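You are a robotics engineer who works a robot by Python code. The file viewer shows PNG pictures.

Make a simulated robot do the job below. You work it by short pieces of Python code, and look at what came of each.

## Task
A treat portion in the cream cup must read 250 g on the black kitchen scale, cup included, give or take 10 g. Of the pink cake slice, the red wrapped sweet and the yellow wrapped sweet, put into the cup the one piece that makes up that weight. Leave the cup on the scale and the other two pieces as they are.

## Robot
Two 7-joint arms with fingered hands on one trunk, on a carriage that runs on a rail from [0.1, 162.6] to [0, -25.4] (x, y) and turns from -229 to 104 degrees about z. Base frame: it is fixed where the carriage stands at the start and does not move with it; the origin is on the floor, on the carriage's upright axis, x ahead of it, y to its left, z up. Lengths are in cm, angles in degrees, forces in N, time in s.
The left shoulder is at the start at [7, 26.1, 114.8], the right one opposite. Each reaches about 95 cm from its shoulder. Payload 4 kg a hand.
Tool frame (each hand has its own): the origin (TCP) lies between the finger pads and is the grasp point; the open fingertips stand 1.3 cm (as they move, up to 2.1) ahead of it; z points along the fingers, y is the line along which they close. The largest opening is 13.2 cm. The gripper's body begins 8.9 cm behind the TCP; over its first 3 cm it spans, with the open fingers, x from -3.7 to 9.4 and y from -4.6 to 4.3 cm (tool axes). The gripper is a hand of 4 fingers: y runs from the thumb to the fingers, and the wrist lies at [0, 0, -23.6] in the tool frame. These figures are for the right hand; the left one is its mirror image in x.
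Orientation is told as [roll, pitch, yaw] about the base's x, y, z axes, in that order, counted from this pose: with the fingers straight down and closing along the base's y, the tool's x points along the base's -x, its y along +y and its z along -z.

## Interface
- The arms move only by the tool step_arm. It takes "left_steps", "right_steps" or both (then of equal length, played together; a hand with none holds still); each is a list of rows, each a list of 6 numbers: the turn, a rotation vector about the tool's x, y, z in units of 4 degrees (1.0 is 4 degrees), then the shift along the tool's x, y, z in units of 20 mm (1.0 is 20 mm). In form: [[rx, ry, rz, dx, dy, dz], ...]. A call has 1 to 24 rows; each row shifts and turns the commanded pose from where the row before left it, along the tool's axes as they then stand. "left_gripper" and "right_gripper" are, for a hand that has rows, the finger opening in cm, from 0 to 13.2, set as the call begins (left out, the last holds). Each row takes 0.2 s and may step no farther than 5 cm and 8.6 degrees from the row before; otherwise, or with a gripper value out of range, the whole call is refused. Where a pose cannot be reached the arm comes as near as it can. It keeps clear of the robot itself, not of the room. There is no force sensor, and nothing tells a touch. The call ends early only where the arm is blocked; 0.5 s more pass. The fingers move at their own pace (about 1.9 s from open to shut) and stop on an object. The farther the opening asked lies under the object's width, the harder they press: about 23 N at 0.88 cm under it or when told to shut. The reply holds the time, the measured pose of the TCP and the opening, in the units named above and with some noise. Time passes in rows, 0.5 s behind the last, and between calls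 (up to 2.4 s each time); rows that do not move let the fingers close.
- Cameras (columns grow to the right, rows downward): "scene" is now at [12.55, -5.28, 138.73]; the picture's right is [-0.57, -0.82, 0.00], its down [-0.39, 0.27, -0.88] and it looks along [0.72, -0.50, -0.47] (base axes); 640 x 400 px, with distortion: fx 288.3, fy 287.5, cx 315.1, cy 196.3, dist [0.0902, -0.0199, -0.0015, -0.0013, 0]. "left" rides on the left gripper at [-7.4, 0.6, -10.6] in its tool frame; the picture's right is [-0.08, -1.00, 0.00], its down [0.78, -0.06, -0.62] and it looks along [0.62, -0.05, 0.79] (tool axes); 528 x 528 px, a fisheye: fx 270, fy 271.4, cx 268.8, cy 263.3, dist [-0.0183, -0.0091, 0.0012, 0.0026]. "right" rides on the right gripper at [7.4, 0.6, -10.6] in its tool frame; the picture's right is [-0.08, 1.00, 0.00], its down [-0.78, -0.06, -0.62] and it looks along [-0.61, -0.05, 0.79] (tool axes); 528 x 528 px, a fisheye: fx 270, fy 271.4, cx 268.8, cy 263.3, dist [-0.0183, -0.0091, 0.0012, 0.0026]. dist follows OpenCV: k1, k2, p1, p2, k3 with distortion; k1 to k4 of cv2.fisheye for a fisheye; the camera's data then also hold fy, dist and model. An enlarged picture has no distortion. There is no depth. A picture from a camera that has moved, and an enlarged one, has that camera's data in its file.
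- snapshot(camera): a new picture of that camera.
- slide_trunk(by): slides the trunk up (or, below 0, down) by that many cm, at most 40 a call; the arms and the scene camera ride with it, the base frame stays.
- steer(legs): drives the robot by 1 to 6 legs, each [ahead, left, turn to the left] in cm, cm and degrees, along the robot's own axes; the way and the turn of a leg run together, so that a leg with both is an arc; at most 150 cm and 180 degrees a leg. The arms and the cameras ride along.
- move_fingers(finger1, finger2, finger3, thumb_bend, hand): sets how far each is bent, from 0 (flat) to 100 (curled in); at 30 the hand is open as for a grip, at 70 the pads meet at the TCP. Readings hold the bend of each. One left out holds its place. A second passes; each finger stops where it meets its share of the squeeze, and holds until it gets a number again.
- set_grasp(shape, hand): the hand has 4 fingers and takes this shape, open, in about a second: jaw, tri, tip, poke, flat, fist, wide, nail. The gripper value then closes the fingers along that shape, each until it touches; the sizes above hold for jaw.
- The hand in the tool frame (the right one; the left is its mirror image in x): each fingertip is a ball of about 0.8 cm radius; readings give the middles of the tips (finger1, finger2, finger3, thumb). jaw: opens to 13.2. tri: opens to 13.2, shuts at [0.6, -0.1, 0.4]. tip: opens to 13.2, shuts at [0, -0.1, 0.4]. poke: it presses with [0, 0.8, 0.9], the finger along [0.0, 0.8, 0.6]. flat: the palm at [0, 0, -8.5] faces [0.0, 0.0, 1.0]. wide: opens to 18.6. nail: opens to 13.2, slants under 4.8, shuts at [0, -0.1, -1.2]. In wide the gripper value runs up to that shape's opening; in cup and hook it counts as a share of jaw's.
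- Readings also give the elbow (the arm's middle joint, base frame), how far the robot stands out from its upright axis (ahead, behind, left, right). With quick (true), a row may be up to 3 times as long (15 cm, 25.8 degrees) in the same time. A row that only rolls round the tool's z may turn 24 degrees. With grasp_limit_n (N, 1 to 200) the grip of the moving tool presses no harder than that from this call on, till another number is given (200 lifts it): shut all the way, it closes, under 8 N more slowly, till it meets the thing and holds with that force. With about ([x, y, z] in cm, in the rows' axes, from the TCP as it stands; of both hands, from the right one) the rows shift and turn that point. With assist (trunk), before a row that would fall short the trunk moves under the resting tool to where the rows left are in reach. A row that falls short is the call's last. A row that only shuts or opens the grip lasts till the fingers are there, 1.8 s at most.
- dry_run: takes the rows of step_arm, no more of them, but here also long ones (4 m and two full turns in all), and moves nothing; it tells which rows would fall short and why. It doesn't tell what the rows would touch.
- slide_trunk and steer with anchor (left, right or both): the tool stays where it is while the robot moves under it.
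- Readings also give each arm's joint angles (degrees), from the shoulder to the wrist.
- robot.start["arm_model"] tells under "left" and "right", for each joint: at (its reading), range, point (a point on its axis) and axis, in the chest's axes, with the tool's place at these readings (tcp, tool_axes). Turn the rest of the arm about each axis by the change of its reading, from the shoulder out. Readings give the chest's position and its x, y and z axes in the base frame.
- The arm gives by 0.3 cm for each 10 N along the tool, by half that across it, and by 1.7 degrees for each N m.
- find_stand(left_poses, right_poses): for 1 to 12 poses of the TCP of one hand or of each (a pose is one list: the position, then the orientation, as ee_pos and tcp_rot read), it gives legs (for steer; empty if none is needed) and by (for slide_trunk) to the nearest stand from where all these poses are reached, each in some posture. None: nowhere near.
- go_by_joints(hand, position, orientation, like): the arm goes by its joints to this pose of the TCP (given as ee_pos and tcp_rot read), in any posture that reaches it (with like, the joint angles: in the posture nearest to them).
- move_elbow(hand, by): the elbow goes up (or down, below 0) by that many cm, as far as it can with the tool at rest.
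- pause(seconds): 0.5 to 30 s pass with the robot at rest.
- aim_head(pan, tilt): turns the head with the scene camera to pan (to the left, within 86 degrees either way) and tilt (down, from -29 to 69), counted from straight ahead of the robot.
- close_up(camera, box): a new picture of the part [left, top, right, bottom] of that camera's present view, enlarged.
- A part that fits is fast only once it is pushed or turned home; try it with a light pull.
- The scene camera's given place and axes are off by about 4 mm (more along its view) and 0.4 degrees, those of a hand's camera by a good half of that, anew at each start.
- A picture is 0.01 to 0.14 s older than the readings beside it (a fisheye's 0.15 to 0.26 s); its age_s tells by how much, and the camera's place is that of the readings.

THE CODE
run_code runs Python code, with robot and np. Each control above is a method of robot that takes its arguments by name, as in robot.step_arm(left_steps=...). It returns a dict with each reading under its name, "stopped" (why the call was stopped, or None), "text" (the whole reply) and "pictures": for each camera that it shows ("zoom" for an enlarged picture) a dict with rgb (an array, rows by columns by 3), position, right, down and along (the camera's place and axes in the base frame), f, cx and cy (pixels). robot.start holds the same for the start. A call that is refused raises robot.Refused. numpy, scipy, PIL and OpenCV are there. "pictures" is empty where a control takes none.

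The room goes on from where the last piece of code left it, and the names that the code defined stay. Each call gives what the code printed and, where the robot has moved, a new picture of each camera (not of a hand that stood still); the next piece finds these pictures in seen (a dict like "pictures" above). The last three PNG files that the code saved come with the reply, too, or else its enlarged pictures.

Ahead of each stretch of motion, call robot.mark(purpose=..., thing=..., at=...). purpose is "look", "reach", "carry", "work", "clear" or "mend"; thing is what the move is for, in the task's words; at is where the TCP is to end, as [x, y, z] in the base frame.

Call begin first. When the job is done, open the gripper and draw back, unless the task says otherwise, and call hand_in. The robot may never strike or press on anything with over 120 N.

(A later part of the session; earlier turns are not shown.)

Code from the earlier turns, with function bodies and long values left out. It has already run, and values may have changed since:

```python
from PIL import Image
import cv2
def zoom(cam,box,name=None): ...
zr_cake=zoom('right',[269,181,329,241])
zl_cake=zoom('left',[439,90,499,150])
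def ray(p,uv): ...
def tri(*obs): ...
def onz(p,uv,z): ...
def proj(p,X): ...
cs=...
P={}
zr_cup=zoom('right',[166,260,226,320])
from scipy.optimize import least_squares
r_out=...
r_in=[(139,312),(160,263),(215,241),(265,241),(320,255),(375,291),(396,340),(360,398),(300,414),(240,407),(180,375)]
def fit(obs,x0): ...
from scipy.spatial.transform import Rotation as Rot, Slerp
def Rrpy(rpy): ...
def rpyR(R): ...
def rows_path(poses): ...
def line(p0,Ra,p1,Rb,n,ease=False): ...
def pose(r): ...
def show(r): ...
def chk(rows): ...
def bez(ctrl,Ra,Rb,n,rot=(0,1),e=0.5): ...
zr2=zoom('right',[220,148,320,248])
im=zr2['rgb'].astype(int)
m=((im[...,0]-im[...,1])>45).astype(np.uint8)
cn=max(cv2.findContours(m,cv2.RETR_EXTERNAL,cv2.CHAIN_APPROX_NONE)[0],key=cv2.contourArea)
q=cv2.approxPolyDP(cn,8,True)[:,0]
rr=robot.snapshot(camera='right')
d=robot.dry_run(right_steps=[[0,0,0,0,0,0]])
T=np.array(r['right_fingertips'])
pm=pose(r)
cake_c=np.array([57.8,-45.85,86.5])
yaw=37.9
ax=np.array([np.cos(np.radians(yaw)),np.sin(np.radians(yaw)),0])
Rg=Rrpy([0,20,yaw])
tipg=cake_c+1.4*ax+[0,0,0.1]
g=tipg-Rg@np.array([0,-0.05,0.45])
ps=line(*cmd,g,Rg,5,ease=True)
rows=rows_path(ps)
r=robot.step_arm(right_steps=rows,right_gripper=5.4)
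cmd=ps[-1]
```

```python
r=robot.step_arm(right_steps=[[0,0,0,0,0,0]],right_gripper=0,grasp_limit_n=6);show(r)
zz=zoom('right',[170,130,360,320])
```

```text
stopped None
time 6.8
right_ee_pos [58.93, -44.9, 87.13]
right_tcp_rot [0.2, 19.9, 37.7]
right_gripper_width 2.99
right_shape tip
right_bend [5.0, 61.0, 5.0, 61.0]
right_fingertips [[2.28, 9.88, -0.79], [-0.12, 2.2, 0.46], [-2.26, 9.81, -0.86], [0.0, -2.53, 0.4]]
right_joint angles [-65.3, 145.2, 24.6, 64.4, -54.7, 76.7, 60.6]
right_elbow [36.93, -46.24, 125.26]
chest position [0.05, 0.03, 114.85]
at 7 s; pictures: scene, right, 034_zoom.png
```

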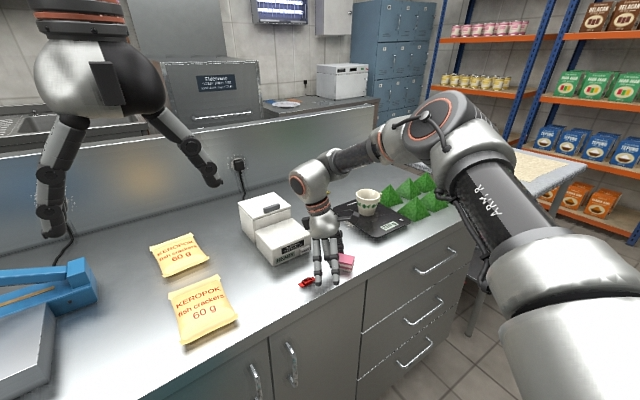

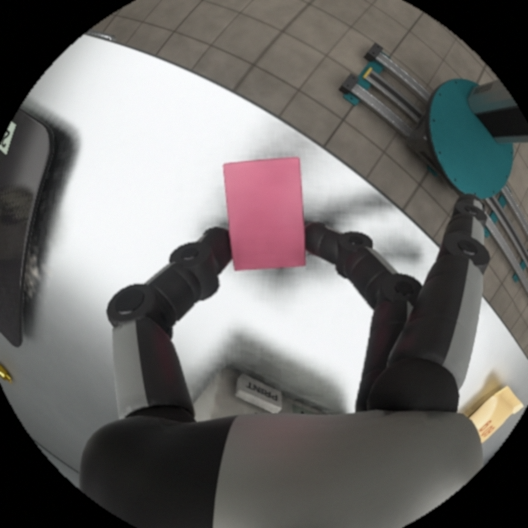

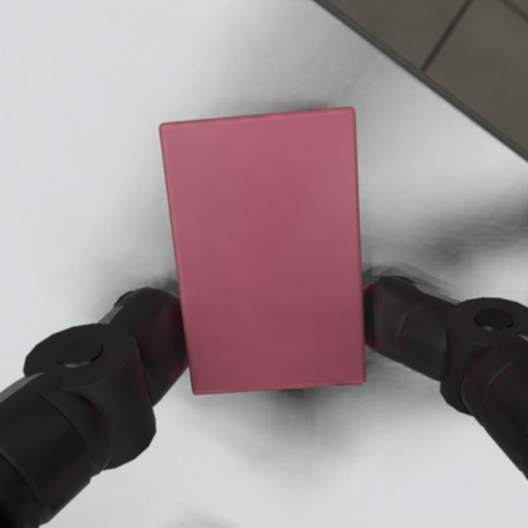

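```python
pm=pose(r)
Rk=Rot.from_euler('z',yaw,degrees=True).as_matrix()
cake_t=pm[1].T@(cake_c-pm[0]);Rk_t=pm[1].T@Rk
print(cake_t)
cup=np.array([72.8,-68.35,93.9])
Rc=Rrpy([0,-62,0])
print('cake axes at the cup',Rc@Rk_t)
hov=cup+[0,0,2.5+2.6]-Rc@cake_t;print(hov)
ps=bez([cmd[0],cmd[0]+[0,0,14],hov+[-6,9,3],hov],cmd[1],Rc,20,rot=(0.15,0.97))
rows=rows_path(ps);chk(rows)
for p,R in ps:
    cor=np.array([p+R@(cake_t+Rk_t@np.array([a*2.5,b*1.7,c*1.35])) for a in(-1,1) for b in(-1,1) for c in(-1,1)])
    print(p,rpyR(R),'cake low',cor[:,2].min().round(1),'d cup',np.hypot(*(cor[:,:2]-cup[:2]).T).min().round(1),'body',p+R@[9.4,0,-8.9])
full=ps+line(hov,Rc,hov-[0,0,5.5],Rc,3)[1:]
d=robot.dry_run(right_steps=rows_path(full));print(d['text'])
if 'every row' in d['text']:
    robot.mark(purpose='carry',thing='pink cake slice into the cream cup',at=[round(float(v),1) for v in hov-[0,0,5.5]])
    r=robot.step_arm(right_steps=rows);show(r);cmd=ps[-1]
```

```text
[ 1.17 -0.06  1.09]
cake axes at the cup [[ 0.14  0.   -0.99]
 [ 0.    1.    0.  ]
 [ 0.99 -0.01  0.14]]
[ 72.38 -68.29 100.55]
20 max turn 6.766128668420292 max shift 2.19347696372049
[ 59.   -44.86  87.02] [ 0.  20.  37.9] cake low 85.0 d cup 25.2 body [ 54.43 -48.41  98.6 ]
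[ 59.01 -44.88  88.03] [ 0.  20.  37.9] cake low 86.0 d cup 25.2 body [ 54.44 -48.44  99.61]
[ 59.06 -44.99  89.27] [ 0.  20.  37.9] cake low 87.3 d cup 25.1 body [ 54.5  -48.54 100.85]
[ 59.19 -45.23  90.7 ] [ 0.  20.  37.9] cake low 88.7 d cup 24.8 body [ 54.62 -48.78 102.28]
[ 59.41 -45.66  92.26] [-0.99 17.17 36.47] cake low 90.1 d cup 24.4 body [ 54.21 -49.31 103.54]
[ 59.76 -46.33  93.89] [-2.11 13.52 34.75] cake low 91.4 d cup 23.7 body [ 53.77 -50.08 104.74]
[ 60.26 -47.27  95.5 ] [-3.29  9.17 32.84] cake low 92.7 d cup 22.7 body [ 53.37 -51.11 105.77]
[ 60.9  -48.5   96.99] [-4.43  4.21 30.8 ] cake low 93.9 d cup 21.3 body [ 53.06 -52.37 106.53]
[ 61.69 -49.96  98.3 ] [-5.48 -1.26 28.69] cake low 94.9 d cup 19.6 body [ 52.86 -53.82 106.95]
[ 62.58 -51.61  99.38] [-6.37 -7.12 26.54] cake low 95.6 d cup 17.6 body [ 52.81 -55.39 106.99]
[ 63.54 -53.38 100.24] [ -7.08 -13.26  24.35] cake low 96.2 d cup 15.5 body [ 52.91 -56.99 106.68]
[ 64.56 -55.22 100.87] [ -7.57 -19.56  22.13] cake low 96.6 d cup 13.3 body [ 53.18 -58.58 106.04]
[ 65.6  -57.07 101.31] [ -7.82 -25.9   19.86] cake low 96.9 d cup 11.1 body [ 53.61 -60.11 105.13]
[ 66.64 -58.9  101.56] [ -7.79 -32.14  17.5 ] cake low 97.0 d cup 9.0 body [ 54.21 -61.55 104.03]
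[ 67.66 -60.65 101.67] [ -7.44 -38.18  15.05] cake low 97.1 d cup 6.9 body [ 54.96 -62.88 102.79]
[ 68.64 -62.32 101.64] [ -6.75 -43.88  12.45] cake low 97.1 d cup 4.9 body [ 55.82 -64.08 101.5 ]
[ 69.57 -63.85 101.52] [ -5.7  -49.13   9.71] cake low 97.0 d cup 3.1 body [ 56.76 -65.15 100.2 ]
[ 70.42 -65.24 101.31] [ -4.29 -53.8    6.82] cake low 96.9 d cup 1.5 body [ 57.72 -66.09  98.97]
[ 71.19 -66.45 101.07] [ -2.57 -57.78   3.88] cake low 96.7 d cup 0.5 body [ 58.66 -66.9   97.85]
[ 71.85 -67.47 100.8 ] [ -0.72 -60.97   1.04] cake low 96.5 d cup 1.0 body [ 59.5  -67.58  96.9 ]
[ 72.38 -68.29 100.55] [  0. -62.  -0.] cake low 96.3 d cup 2.0 body [ 60.11 -68.29  96.43]
right hand would fall short: row 23 (row 23: joint 1 at its end (1 is at the shoulder); short by 0.4 cm and 0.0 degrees; another posture of the arm reaches the last pose; with assist the robot looks for a place from which the rows are in reach)
right fingertips at the last pose, as now bent (base frame): [[70.6, -58.5, 93.4], [72.9, -66.1, 94.8], [72.8, -58.5, 97.5], [72.8, -70.8, 94.9]]
at 7 s; pictures: scene
```

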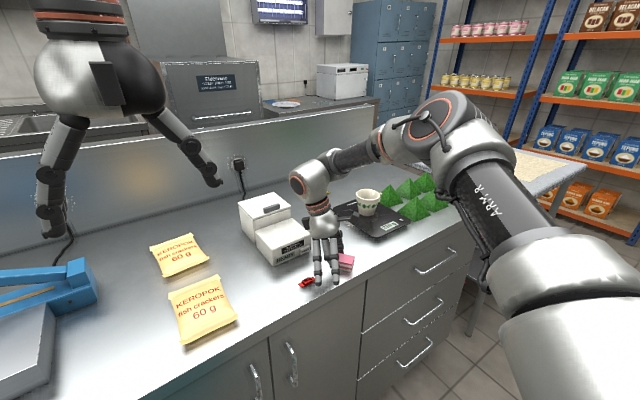

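```python
def plan(be,yw,n=18):
    Rc=Rrpy([0,-be,yw]);hov=cup+[0,0,2.5+2.6]-Rc@cake_t
    ps=bez([cmd[0],cmd[0]+[0,0,14],hov+[-6,9,3],hov],cmd[1],Rc,n,rot=(0.15,0.97))
    return ps,hov,Rc
for be,yw in [(62,10),(62,-10),(62,-20),(62,-30),(58,0),(60,-15),(62,20)]:
    ps,hov,Rc=plan(be,yw)
    full=ps+line(hov,Rc,hov-[0,0,8],Rc,6)[1:]
    print(be,yw,robot.dry_run(right_steps=rows_path(full))['text'].split('\n')[0])
```

```text
62 10 every row is in reach
62 -10 right hand would fall short: row 22, 23, 24 (row 22: joint 1 at its end (1 is at the shoulder); short by 0.3 cm and 0.0 degrees; another posture of the arm reaches the last pose; with assist the robot looks for a place from which the rows are in reach)
62 -20 every row is in reach
62 -30 every row is in reach
58 0 every row is in reach
60 -15 every row is in reach
62 20 right hand would fall short: row 23, 24 (row 23: joint 1 at its end (1 is at the shoulder); short by 1.0 cm and 0.0 degrees; another posture of the arm reaches the last pose; with assist the robot looks for a place from which the rows are in reach)
at 7 s; pictures: scene
```

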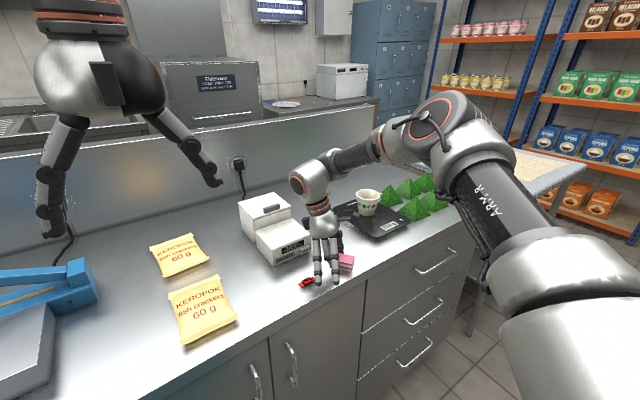

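```python
ps,hov,Rc=plan(60,-15)
rows=rows_path(ps);chk(rows)
robot.mark(purpose='carry',thing='pink cake slice into the cream cup',at=[round(float(v),1) for v in hov-[0,0,5.5]])
r=robot.step_arm(right_steps=rows);show(r);cmd=ps[-1];print(cmd[0])
zz=zoom('right',[150,60,380,300])
zz2=zoom('scene',[325,160,415,240])
```

```text
18 max turn 7.886738125376319 max shift 2.433949599951063
stopped None
time 10.9
right_ee_pos [72.48, -68.17, 100.51]
right_tcp_rot [0.3, -60.0, -15.2]
right_gripper_width 2.98
right_shape tip
right_bend [13.0, 61.0, 13.0, 61.0]
right_fingertips [[2.3, 8.93, -0.2], [-0.12, 2.2, 0.46], [-2.31, 9.05, -0.23], [0.0, -2.53, 0.4]]
right_joint angles [-49.5, 114.4, 22.4, 67.0, -72.3, 10.6, 100.7]
right_elbow [21.38, -59.73, 123.38]
chest position [0.06, 0.02, 114.77]
[ 72.47 -68.19 100.56]
at 11 s; pictures: scene, right, 047_zoom.png, 048_zoom.png
```

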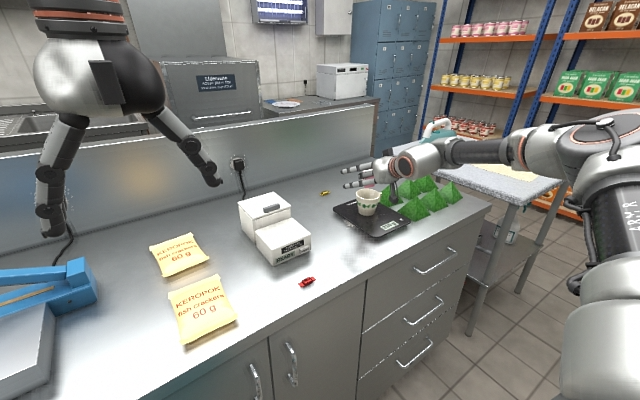

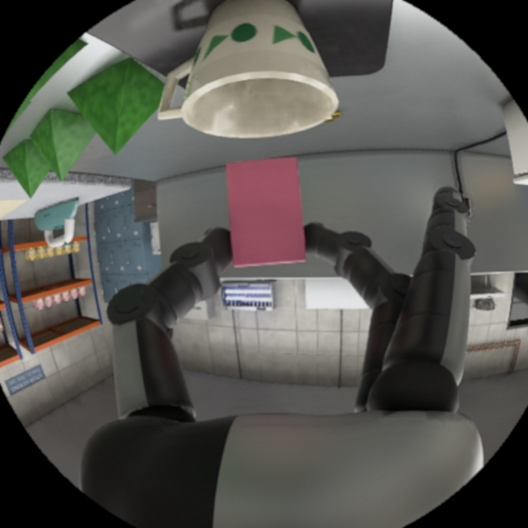

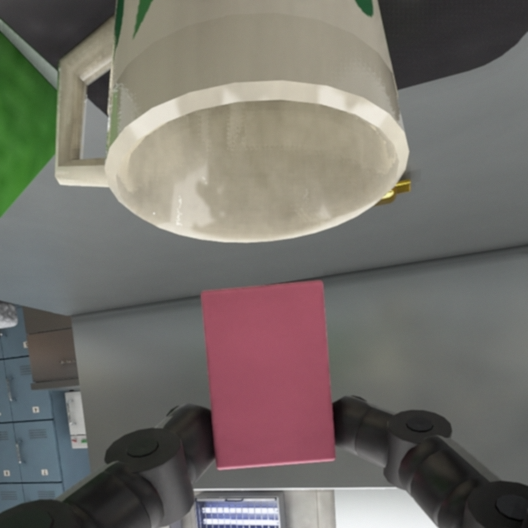

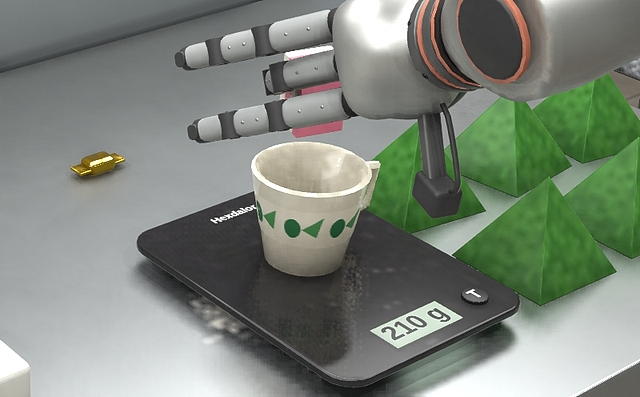

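```python
za=zz['pictures']['zoom'] if 'pictures' in zz else zz
print({a:b for a,b in za.items() if a!='rgb'})
r2_out=[(105,170),(113,146),(135,120),(175,98),(220,85),(268,81),(320,84),(365,97),(397,122),(409,156),(399,181),(370,208),(330,228),(290,238),(245,243),(200,239),(160,226),(125,204),(110,186)]
r2_in=[(129,165),(140,143),(165,123),(200,109),(268,100),(330,106),(370,122),(393,155)]
print('two hand views outer',fit([(za,r2_out),(zr_cup,r_out)],[72,-68,94,4]))
print('two hand views inner',fit([(za,r2_in),(zr_cup,r_in)],[72,-68,94,3.5]))
for z in (93.7,94,94.3):
    Q=np.array([onz(za,uv,z) for uv in r2_out])
    f=least_squares(lambda x:np.hypot(Q[:,0]-x[0],Q[:,1]-x[1])-x[2],[72,-68,4]);print(z,f.x,np.std(f.fun))
im=za['rgb'].astype(int)
m=((im[...,0]-im[...,1])>45)&(im[...,2]>im[...,1])
cn=max(cv2.findContours(m.astype(np.uint8),cv2.RETR_EXTERNAL,cv2.CHAIN_APPROX_NONE)[0],key=cv2.contourArea)
q=cv2.approxPolyDP(cn,8,True)[:,0];print(q)
pm=pose(r)
face=[(-2.5,-1.68,1.35),(-2.5,1.68,1.35),(2.5,1.68,1.35),(2.5,-1.68,1.35)]
for v in face: print('pred',proj(za,pm[0]+pm[1]@(cake_t+Rk_t@np.array(v))))
obs=[(201,290),(323,280),(336,461),(217,470)]
piv=np.array([0,-0.15,0.43])
def cakepts(x,V):
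    Ry=Rot.from_euler('y',x[0],degrees=True).as_matrix()
    return np.array([pm[0]+pm[1]@(piv+Ry@(cake_t+x[1:4]-piv+Rk_t@np.array(v))) for v in V])
f=least_squares(lambda x:np.r_[np.concatenate([proj(za,X)-o for X,o in zip(cakepts(x,face),obs)]),x[1:4]*10],[0,0,0,0]);print(f.x,f.fun)
box=[(a*2.5,b*1.68,c*1.35) for a in(-1,1) for b in(-1,1) for c in(-1,1)]
CP=cakepts(f.x,box);print(CP,'bottom mid',CP[:4].mean(0),'mid',CP.mean(0))
sz=zz2
img=sz['rgb'].copy()
for X in CP: cv2.circle(img,tuple(int(v) for v in proj(sz,X)),2,(0,0,255),-1)
for t in np.linspace(0,2*np.pi,24): cv2.circle(img,tuple(int(v) for v in proj(sz,cup+4*np.array([np.cos(t),np.sin(t),0]))),1,(255,0,0),-1)
Image.fromarray(img).resize((1280,794),Image.LANCZOS).save('o.png')
```

```text
{'position': array([ 60.37, -64.33,  99.61]), 'right': array([0.3 , 0.95, 0.07]), 'down': array([-0.15, -0.02,  0.99]), 'along': array([ 0.94, -0.3 ,  0.14]), 'f': 440.0, 'cx': 274.2, 'cy': 463.3, 'age_s': 0.153}
two hand views outer (array([ 72.97, -68.31,  93.71,   4.02]), np.float64(0.09141756528597623))
two hand views inner (array([ 72.98, -68.35,  93.66,   3.54]), np.float64(0.08629075088093882))
93.7 [ 72.98 -68.25   4.05] 0.08191434003447978
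94 [ 72.34 -68.05   3.85] 0.07775625170785348
94.3 [ 71.7  -67.85   3.64] 0.07359816338123075
[[320 281]
 [202 293]
 [218 468]
 [333 459]]
pred [190.6  289.16]
pred [326.93 277.56]
pred [334.04 471.07]
pred [214.64 478.73]
[-17.43  -0.1    0.05   0.2 ] [ 1.45 -0.41  1.14 -0.58 -0.25  1.06 -2.52 -0.13 -1.04  0.46  1.97]
[[ 74.58 -70.5   96.76]
 [ 72.   -69.8   96.42]
 [ 75.46 -67.25  96.75]
 [ 72.88 -66.55  96.41]
 [ 73.97 -70.32 101.72]
 [ 71.38 -69.62 101.37]
 [ 74.85 -67.08 101.71]
 [ 72.26 -66.38 101.37]] bottom mid [ 73.73 -68.52  96.59] mid [ 73.42 -68.44  99.06]
at 11 s; pictures: o.png
```

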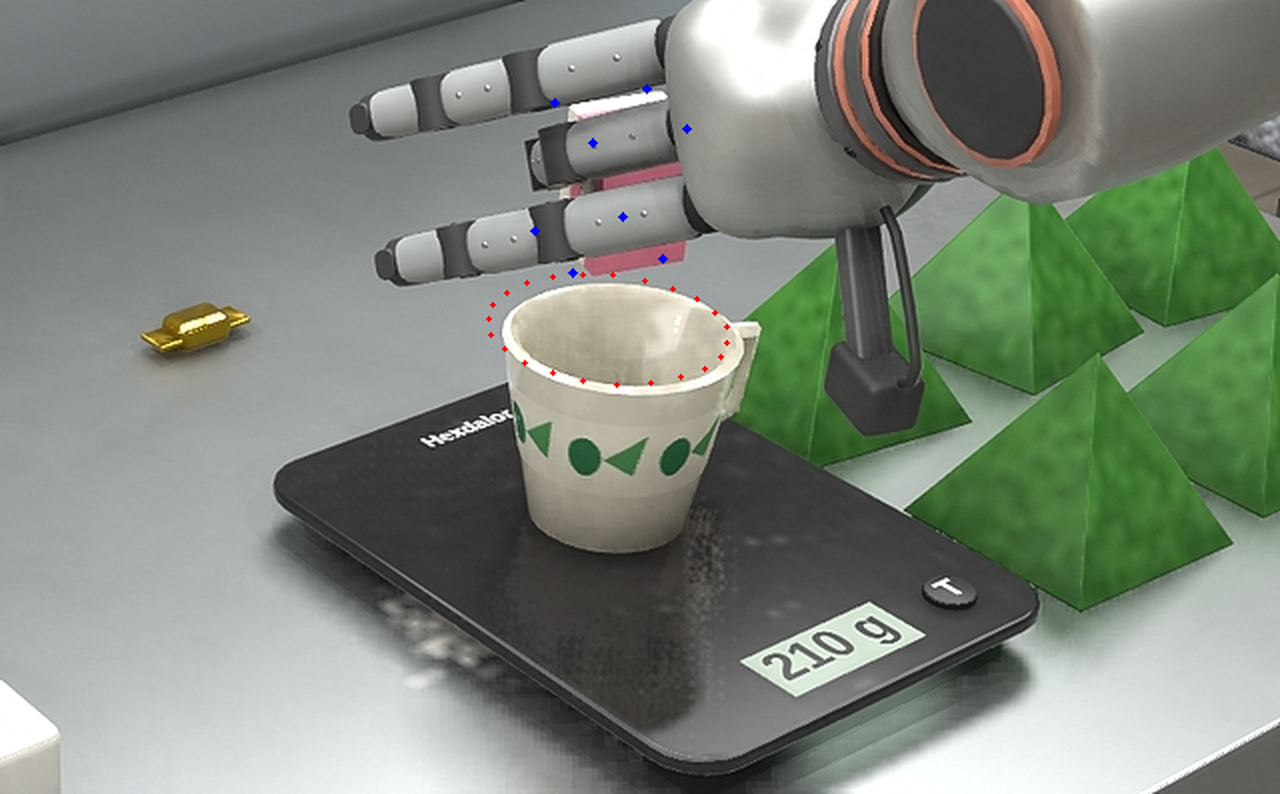

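```python
cup=np.array([72.95,-68.3,93.75])
mid_t=pm[1].T@(CP.mean(0)-pm[0]);bot_t=pm[1].T@(CP[:4].mean(0)-pm[0])
Rd=Rrpy([0,-55,-15])
off=Rd@(0.5*(mid_t+bot_t))
tgt=np.array([cup[0]-off[0],cup[1]-off[1],94.7-(Rd@piv)[2]])
print(tgt,'bottom',tgt+Rd@bot_t,'mid',tgt+Rd@mid_t)
ps=bez([cmd[0],[tgt[0],tgt[1],cmd[0][2]-1.0],[tgt[0],tgt[1],cmd[0][2]-2.5],tgt],cmd[1],Rd,7,rot=(0,0.6))
rows=rows_path(ps);chk(rows)
d=robot.dry_run(right_steps=rows);print(d['text'])
if 'every row' in d['text']:
    r=robot.step_arm(right_steps=rows);show(r);cmd=ps[-1]
    zz=zoom('right',[130,110,400,330])
    zz2=zoom('scene',[325,160,415,240])
```

```text
[ 72.09 -68.04  94.95] bottom [ 73.   -68.32  90.92] mid [ 72.9  -68.28  93.42]
7 max turn 1.4388295000539928 max shift 1.0061429513637268
every row is in reach
right fingertips at the last pose, as now bent (base frame): [[73.0, -59.0, 93.2], [73.1, -66.0, 94.7], [75.6, -59.6, 97.0], [71.8, -70.5, 94.8]]
stopped None
time 12.8
right_ee_pos [72.09, -68.05, 94.84]
right_tcp_rot [0.1, -54.9, -15.2]
right_gripper_width 2.98
right_shape tip
right_bend [13.0, 61.0, 13.0, 61.0]
right_fingertips [[2.3, 8.93, -0.2], [-0.12, 2.2, 0.46], [-2.31, 9.05, -0.23], [0.0, -2.53, 0.4]]
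right_joint angles [-58.3, 114.9, 25.8, 64.9, -66.2, 10.7, 95.6]
right_elbow [22.92, -59.38, 121.08]
chest position [0.06, 0.02, 114.77]
at 13 s; pictures: scene, right, 052_zoom.png, 053_zoom.png
```

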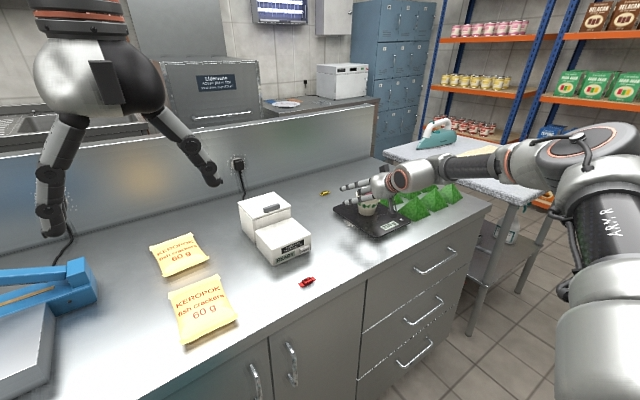

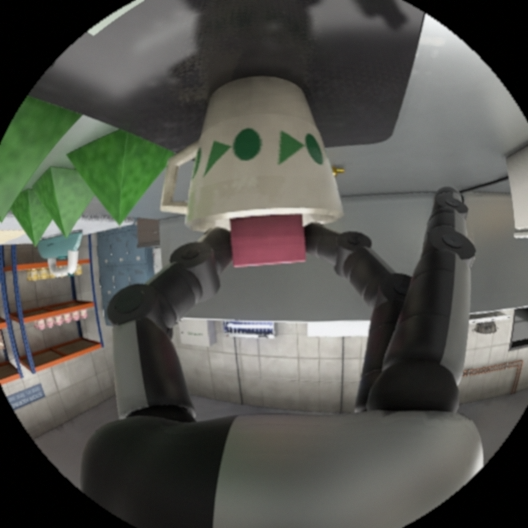

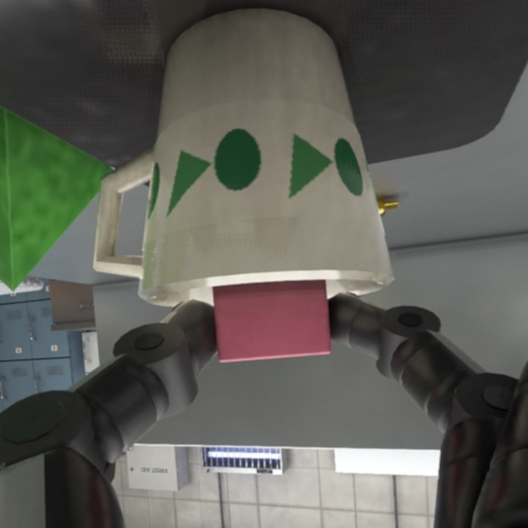

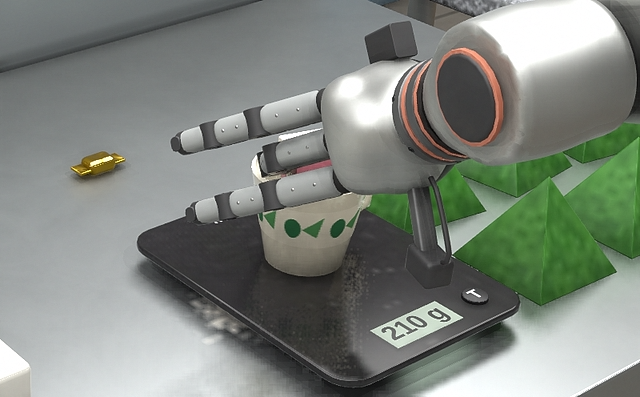

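```python
away=cmd[0]+np.array([-13,4,15])
robot.mark(purpose='clear',thing='pink cake slice in the cream cup',at=[round(float(v),1) for v in away])
r=robot.step_arm(right_steps=[[0,0,0,0,0,0]],right_gripper=4.2);show(r)
zz=zoom('right',[130,110,400,330])
zz2=zoom('scene',[325,160,415,240])
```

```text
stopped None
time 14.3
right_ee_pos [72.08, -68.04, 94.88]
right_tcp_rot [0.1, -54.9, -15.2]
right_gripper_width 4.14
right_shape tip
right_bend [4.0, 57.0, 4.0, 58.0]
right_fingertips [[2.33, 9.99, -1.1], [-0.03, 2.88, 0.57], [-2.3, 9.98, -0.99], [-0.05, -2.97, 0.4]]
right_joint angles [-58.3, 114.9, 25.8, 64.9, -66.2, 10.7, 95.6]
right_elbow [22.92, -59.38, 121.08]
chest position [0.05, 0.03, 114.77]
at 14 s; pictures: scene, right, 056_zoom.png, 057_zoom.png
```

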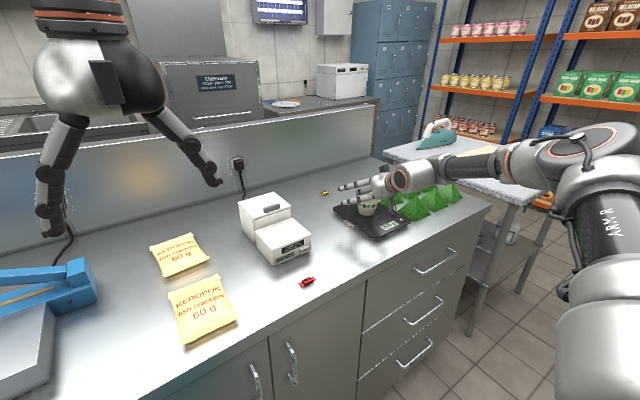

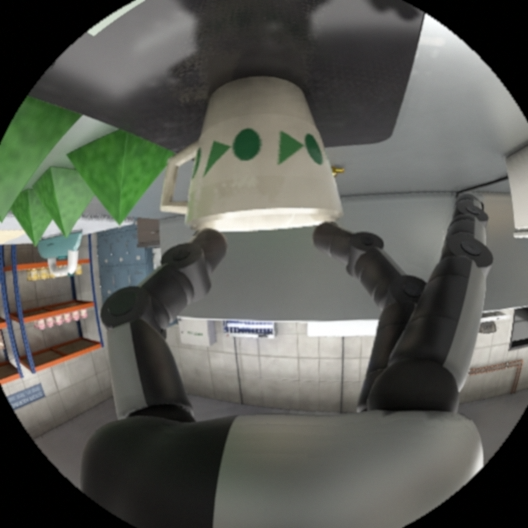

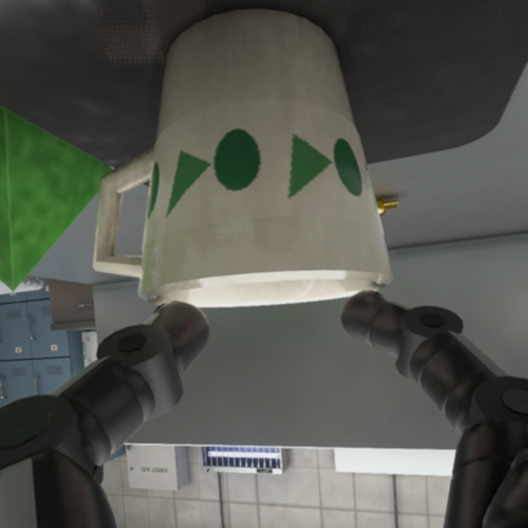

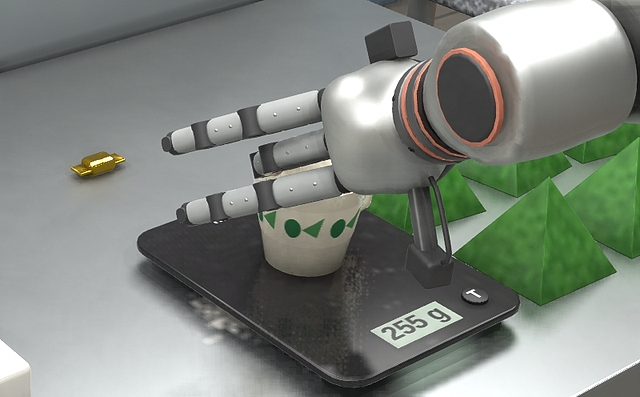

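```python
Re=Rrpy([0,-25,-15]);away=np.array([60.,-64.,112.])
ps=bez([cmd[0],cmd[0]+[0,0,9],away],cmd[1],Re,10,rot=(0.2,1))
rows=rows_path(ps);chk(rows)
d=robot.dry_run(right_steps=rows);print(d['text'])
if 'every row' in d['text']:
    robot.mark(purpose='clear',thing='pink cake slice in the cream cup',at=[float(v) for v in away])
    r=robot.step_arm(right_steps=rows[:2])
    r=robot.step_arm(right_steps=rows[2:],right_gripper=13.2);show(r);cmd=ps[-1]
    c=proj(robot.snapshot(camera='right')['pictures']['right'],cup-[2,0,3]);print(c)
    zz=zoom('right',[int(max(0,c[0]-100)),int(max(0,c[1]-110)),int(c[0]+100),int(c[1]+90)])
    zz2=zoom('scene',[325,175,425,245])
    zz3=zoom('scene',[280,230,380,300])
```

```text
10 max turn 4.628906250000014 max shift 2.753204651097827
every row is in reach
right fingertips at the last pose, as now bent (base frame): [[60.2, -53.7, 112.0], [61.0, -61.3, 111.6], [64.2, -54.8, 113.9], [59.4, -67.0, 111.7]]
stopped None
time 17.2
right_ee_pos [60.09, -64.07, 112.02]
right_tcp_rot [0.3, -24.8, -15.1]
right_gripper_width 13.13
right_shape tip
right_bend [1.0, 30.0, 1.0, 30.0]
right_fingertips [[2.34, 10.33, -1.23], [-0.03, 7.41, 0.59], [-2.22, 10.33, -1.3], [0.01, -7.54, 0.37]]
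right_joint angles [-25.4, 117.9, 20.8, 66.5, -65.5, 68.6, 93.7]
right_elbow [17.55, -58.47, 130.39]
chest position [0.04, 0.02, 114.74]
[257.88 150.3 ]
at 17 s; pictures: scene, right, 063_zoom.png, 064_zoom.png, 065_zoom.png
```

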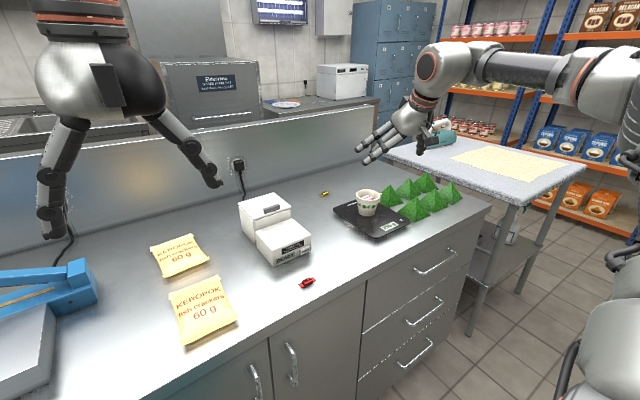

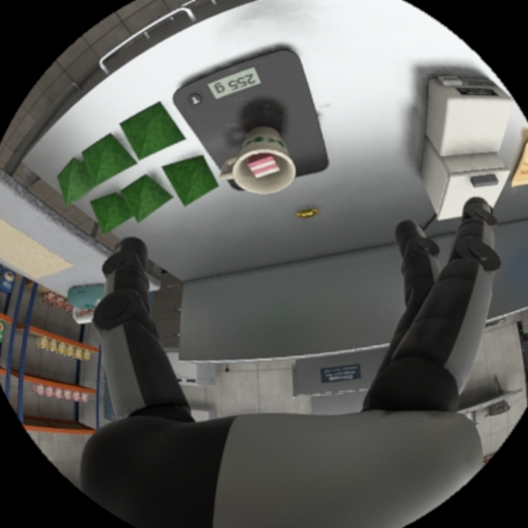

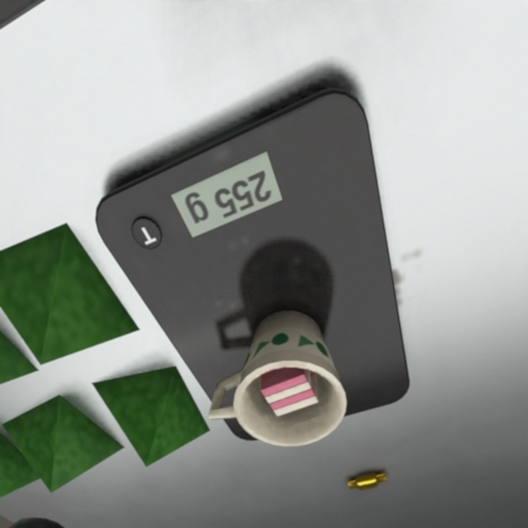

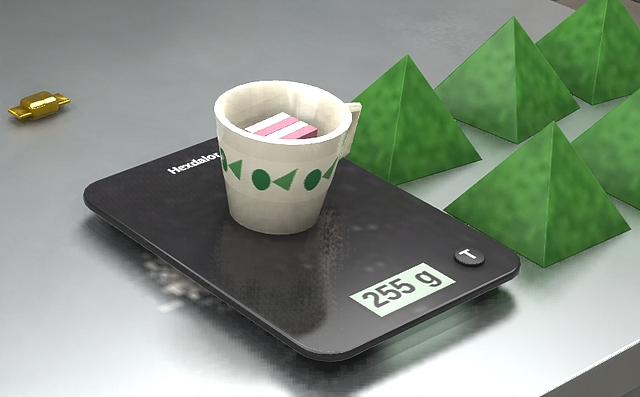

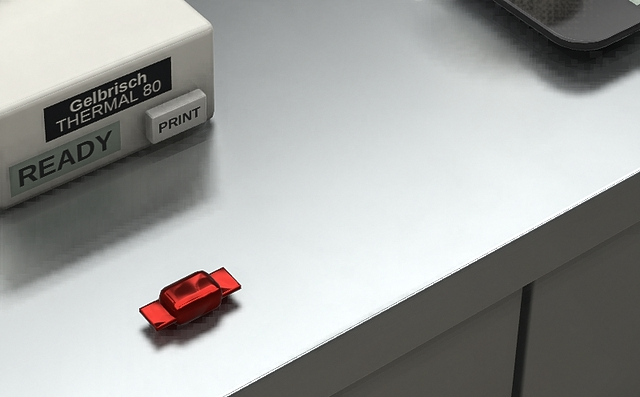

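Request:
hand_in()

```text
Handed in.
```

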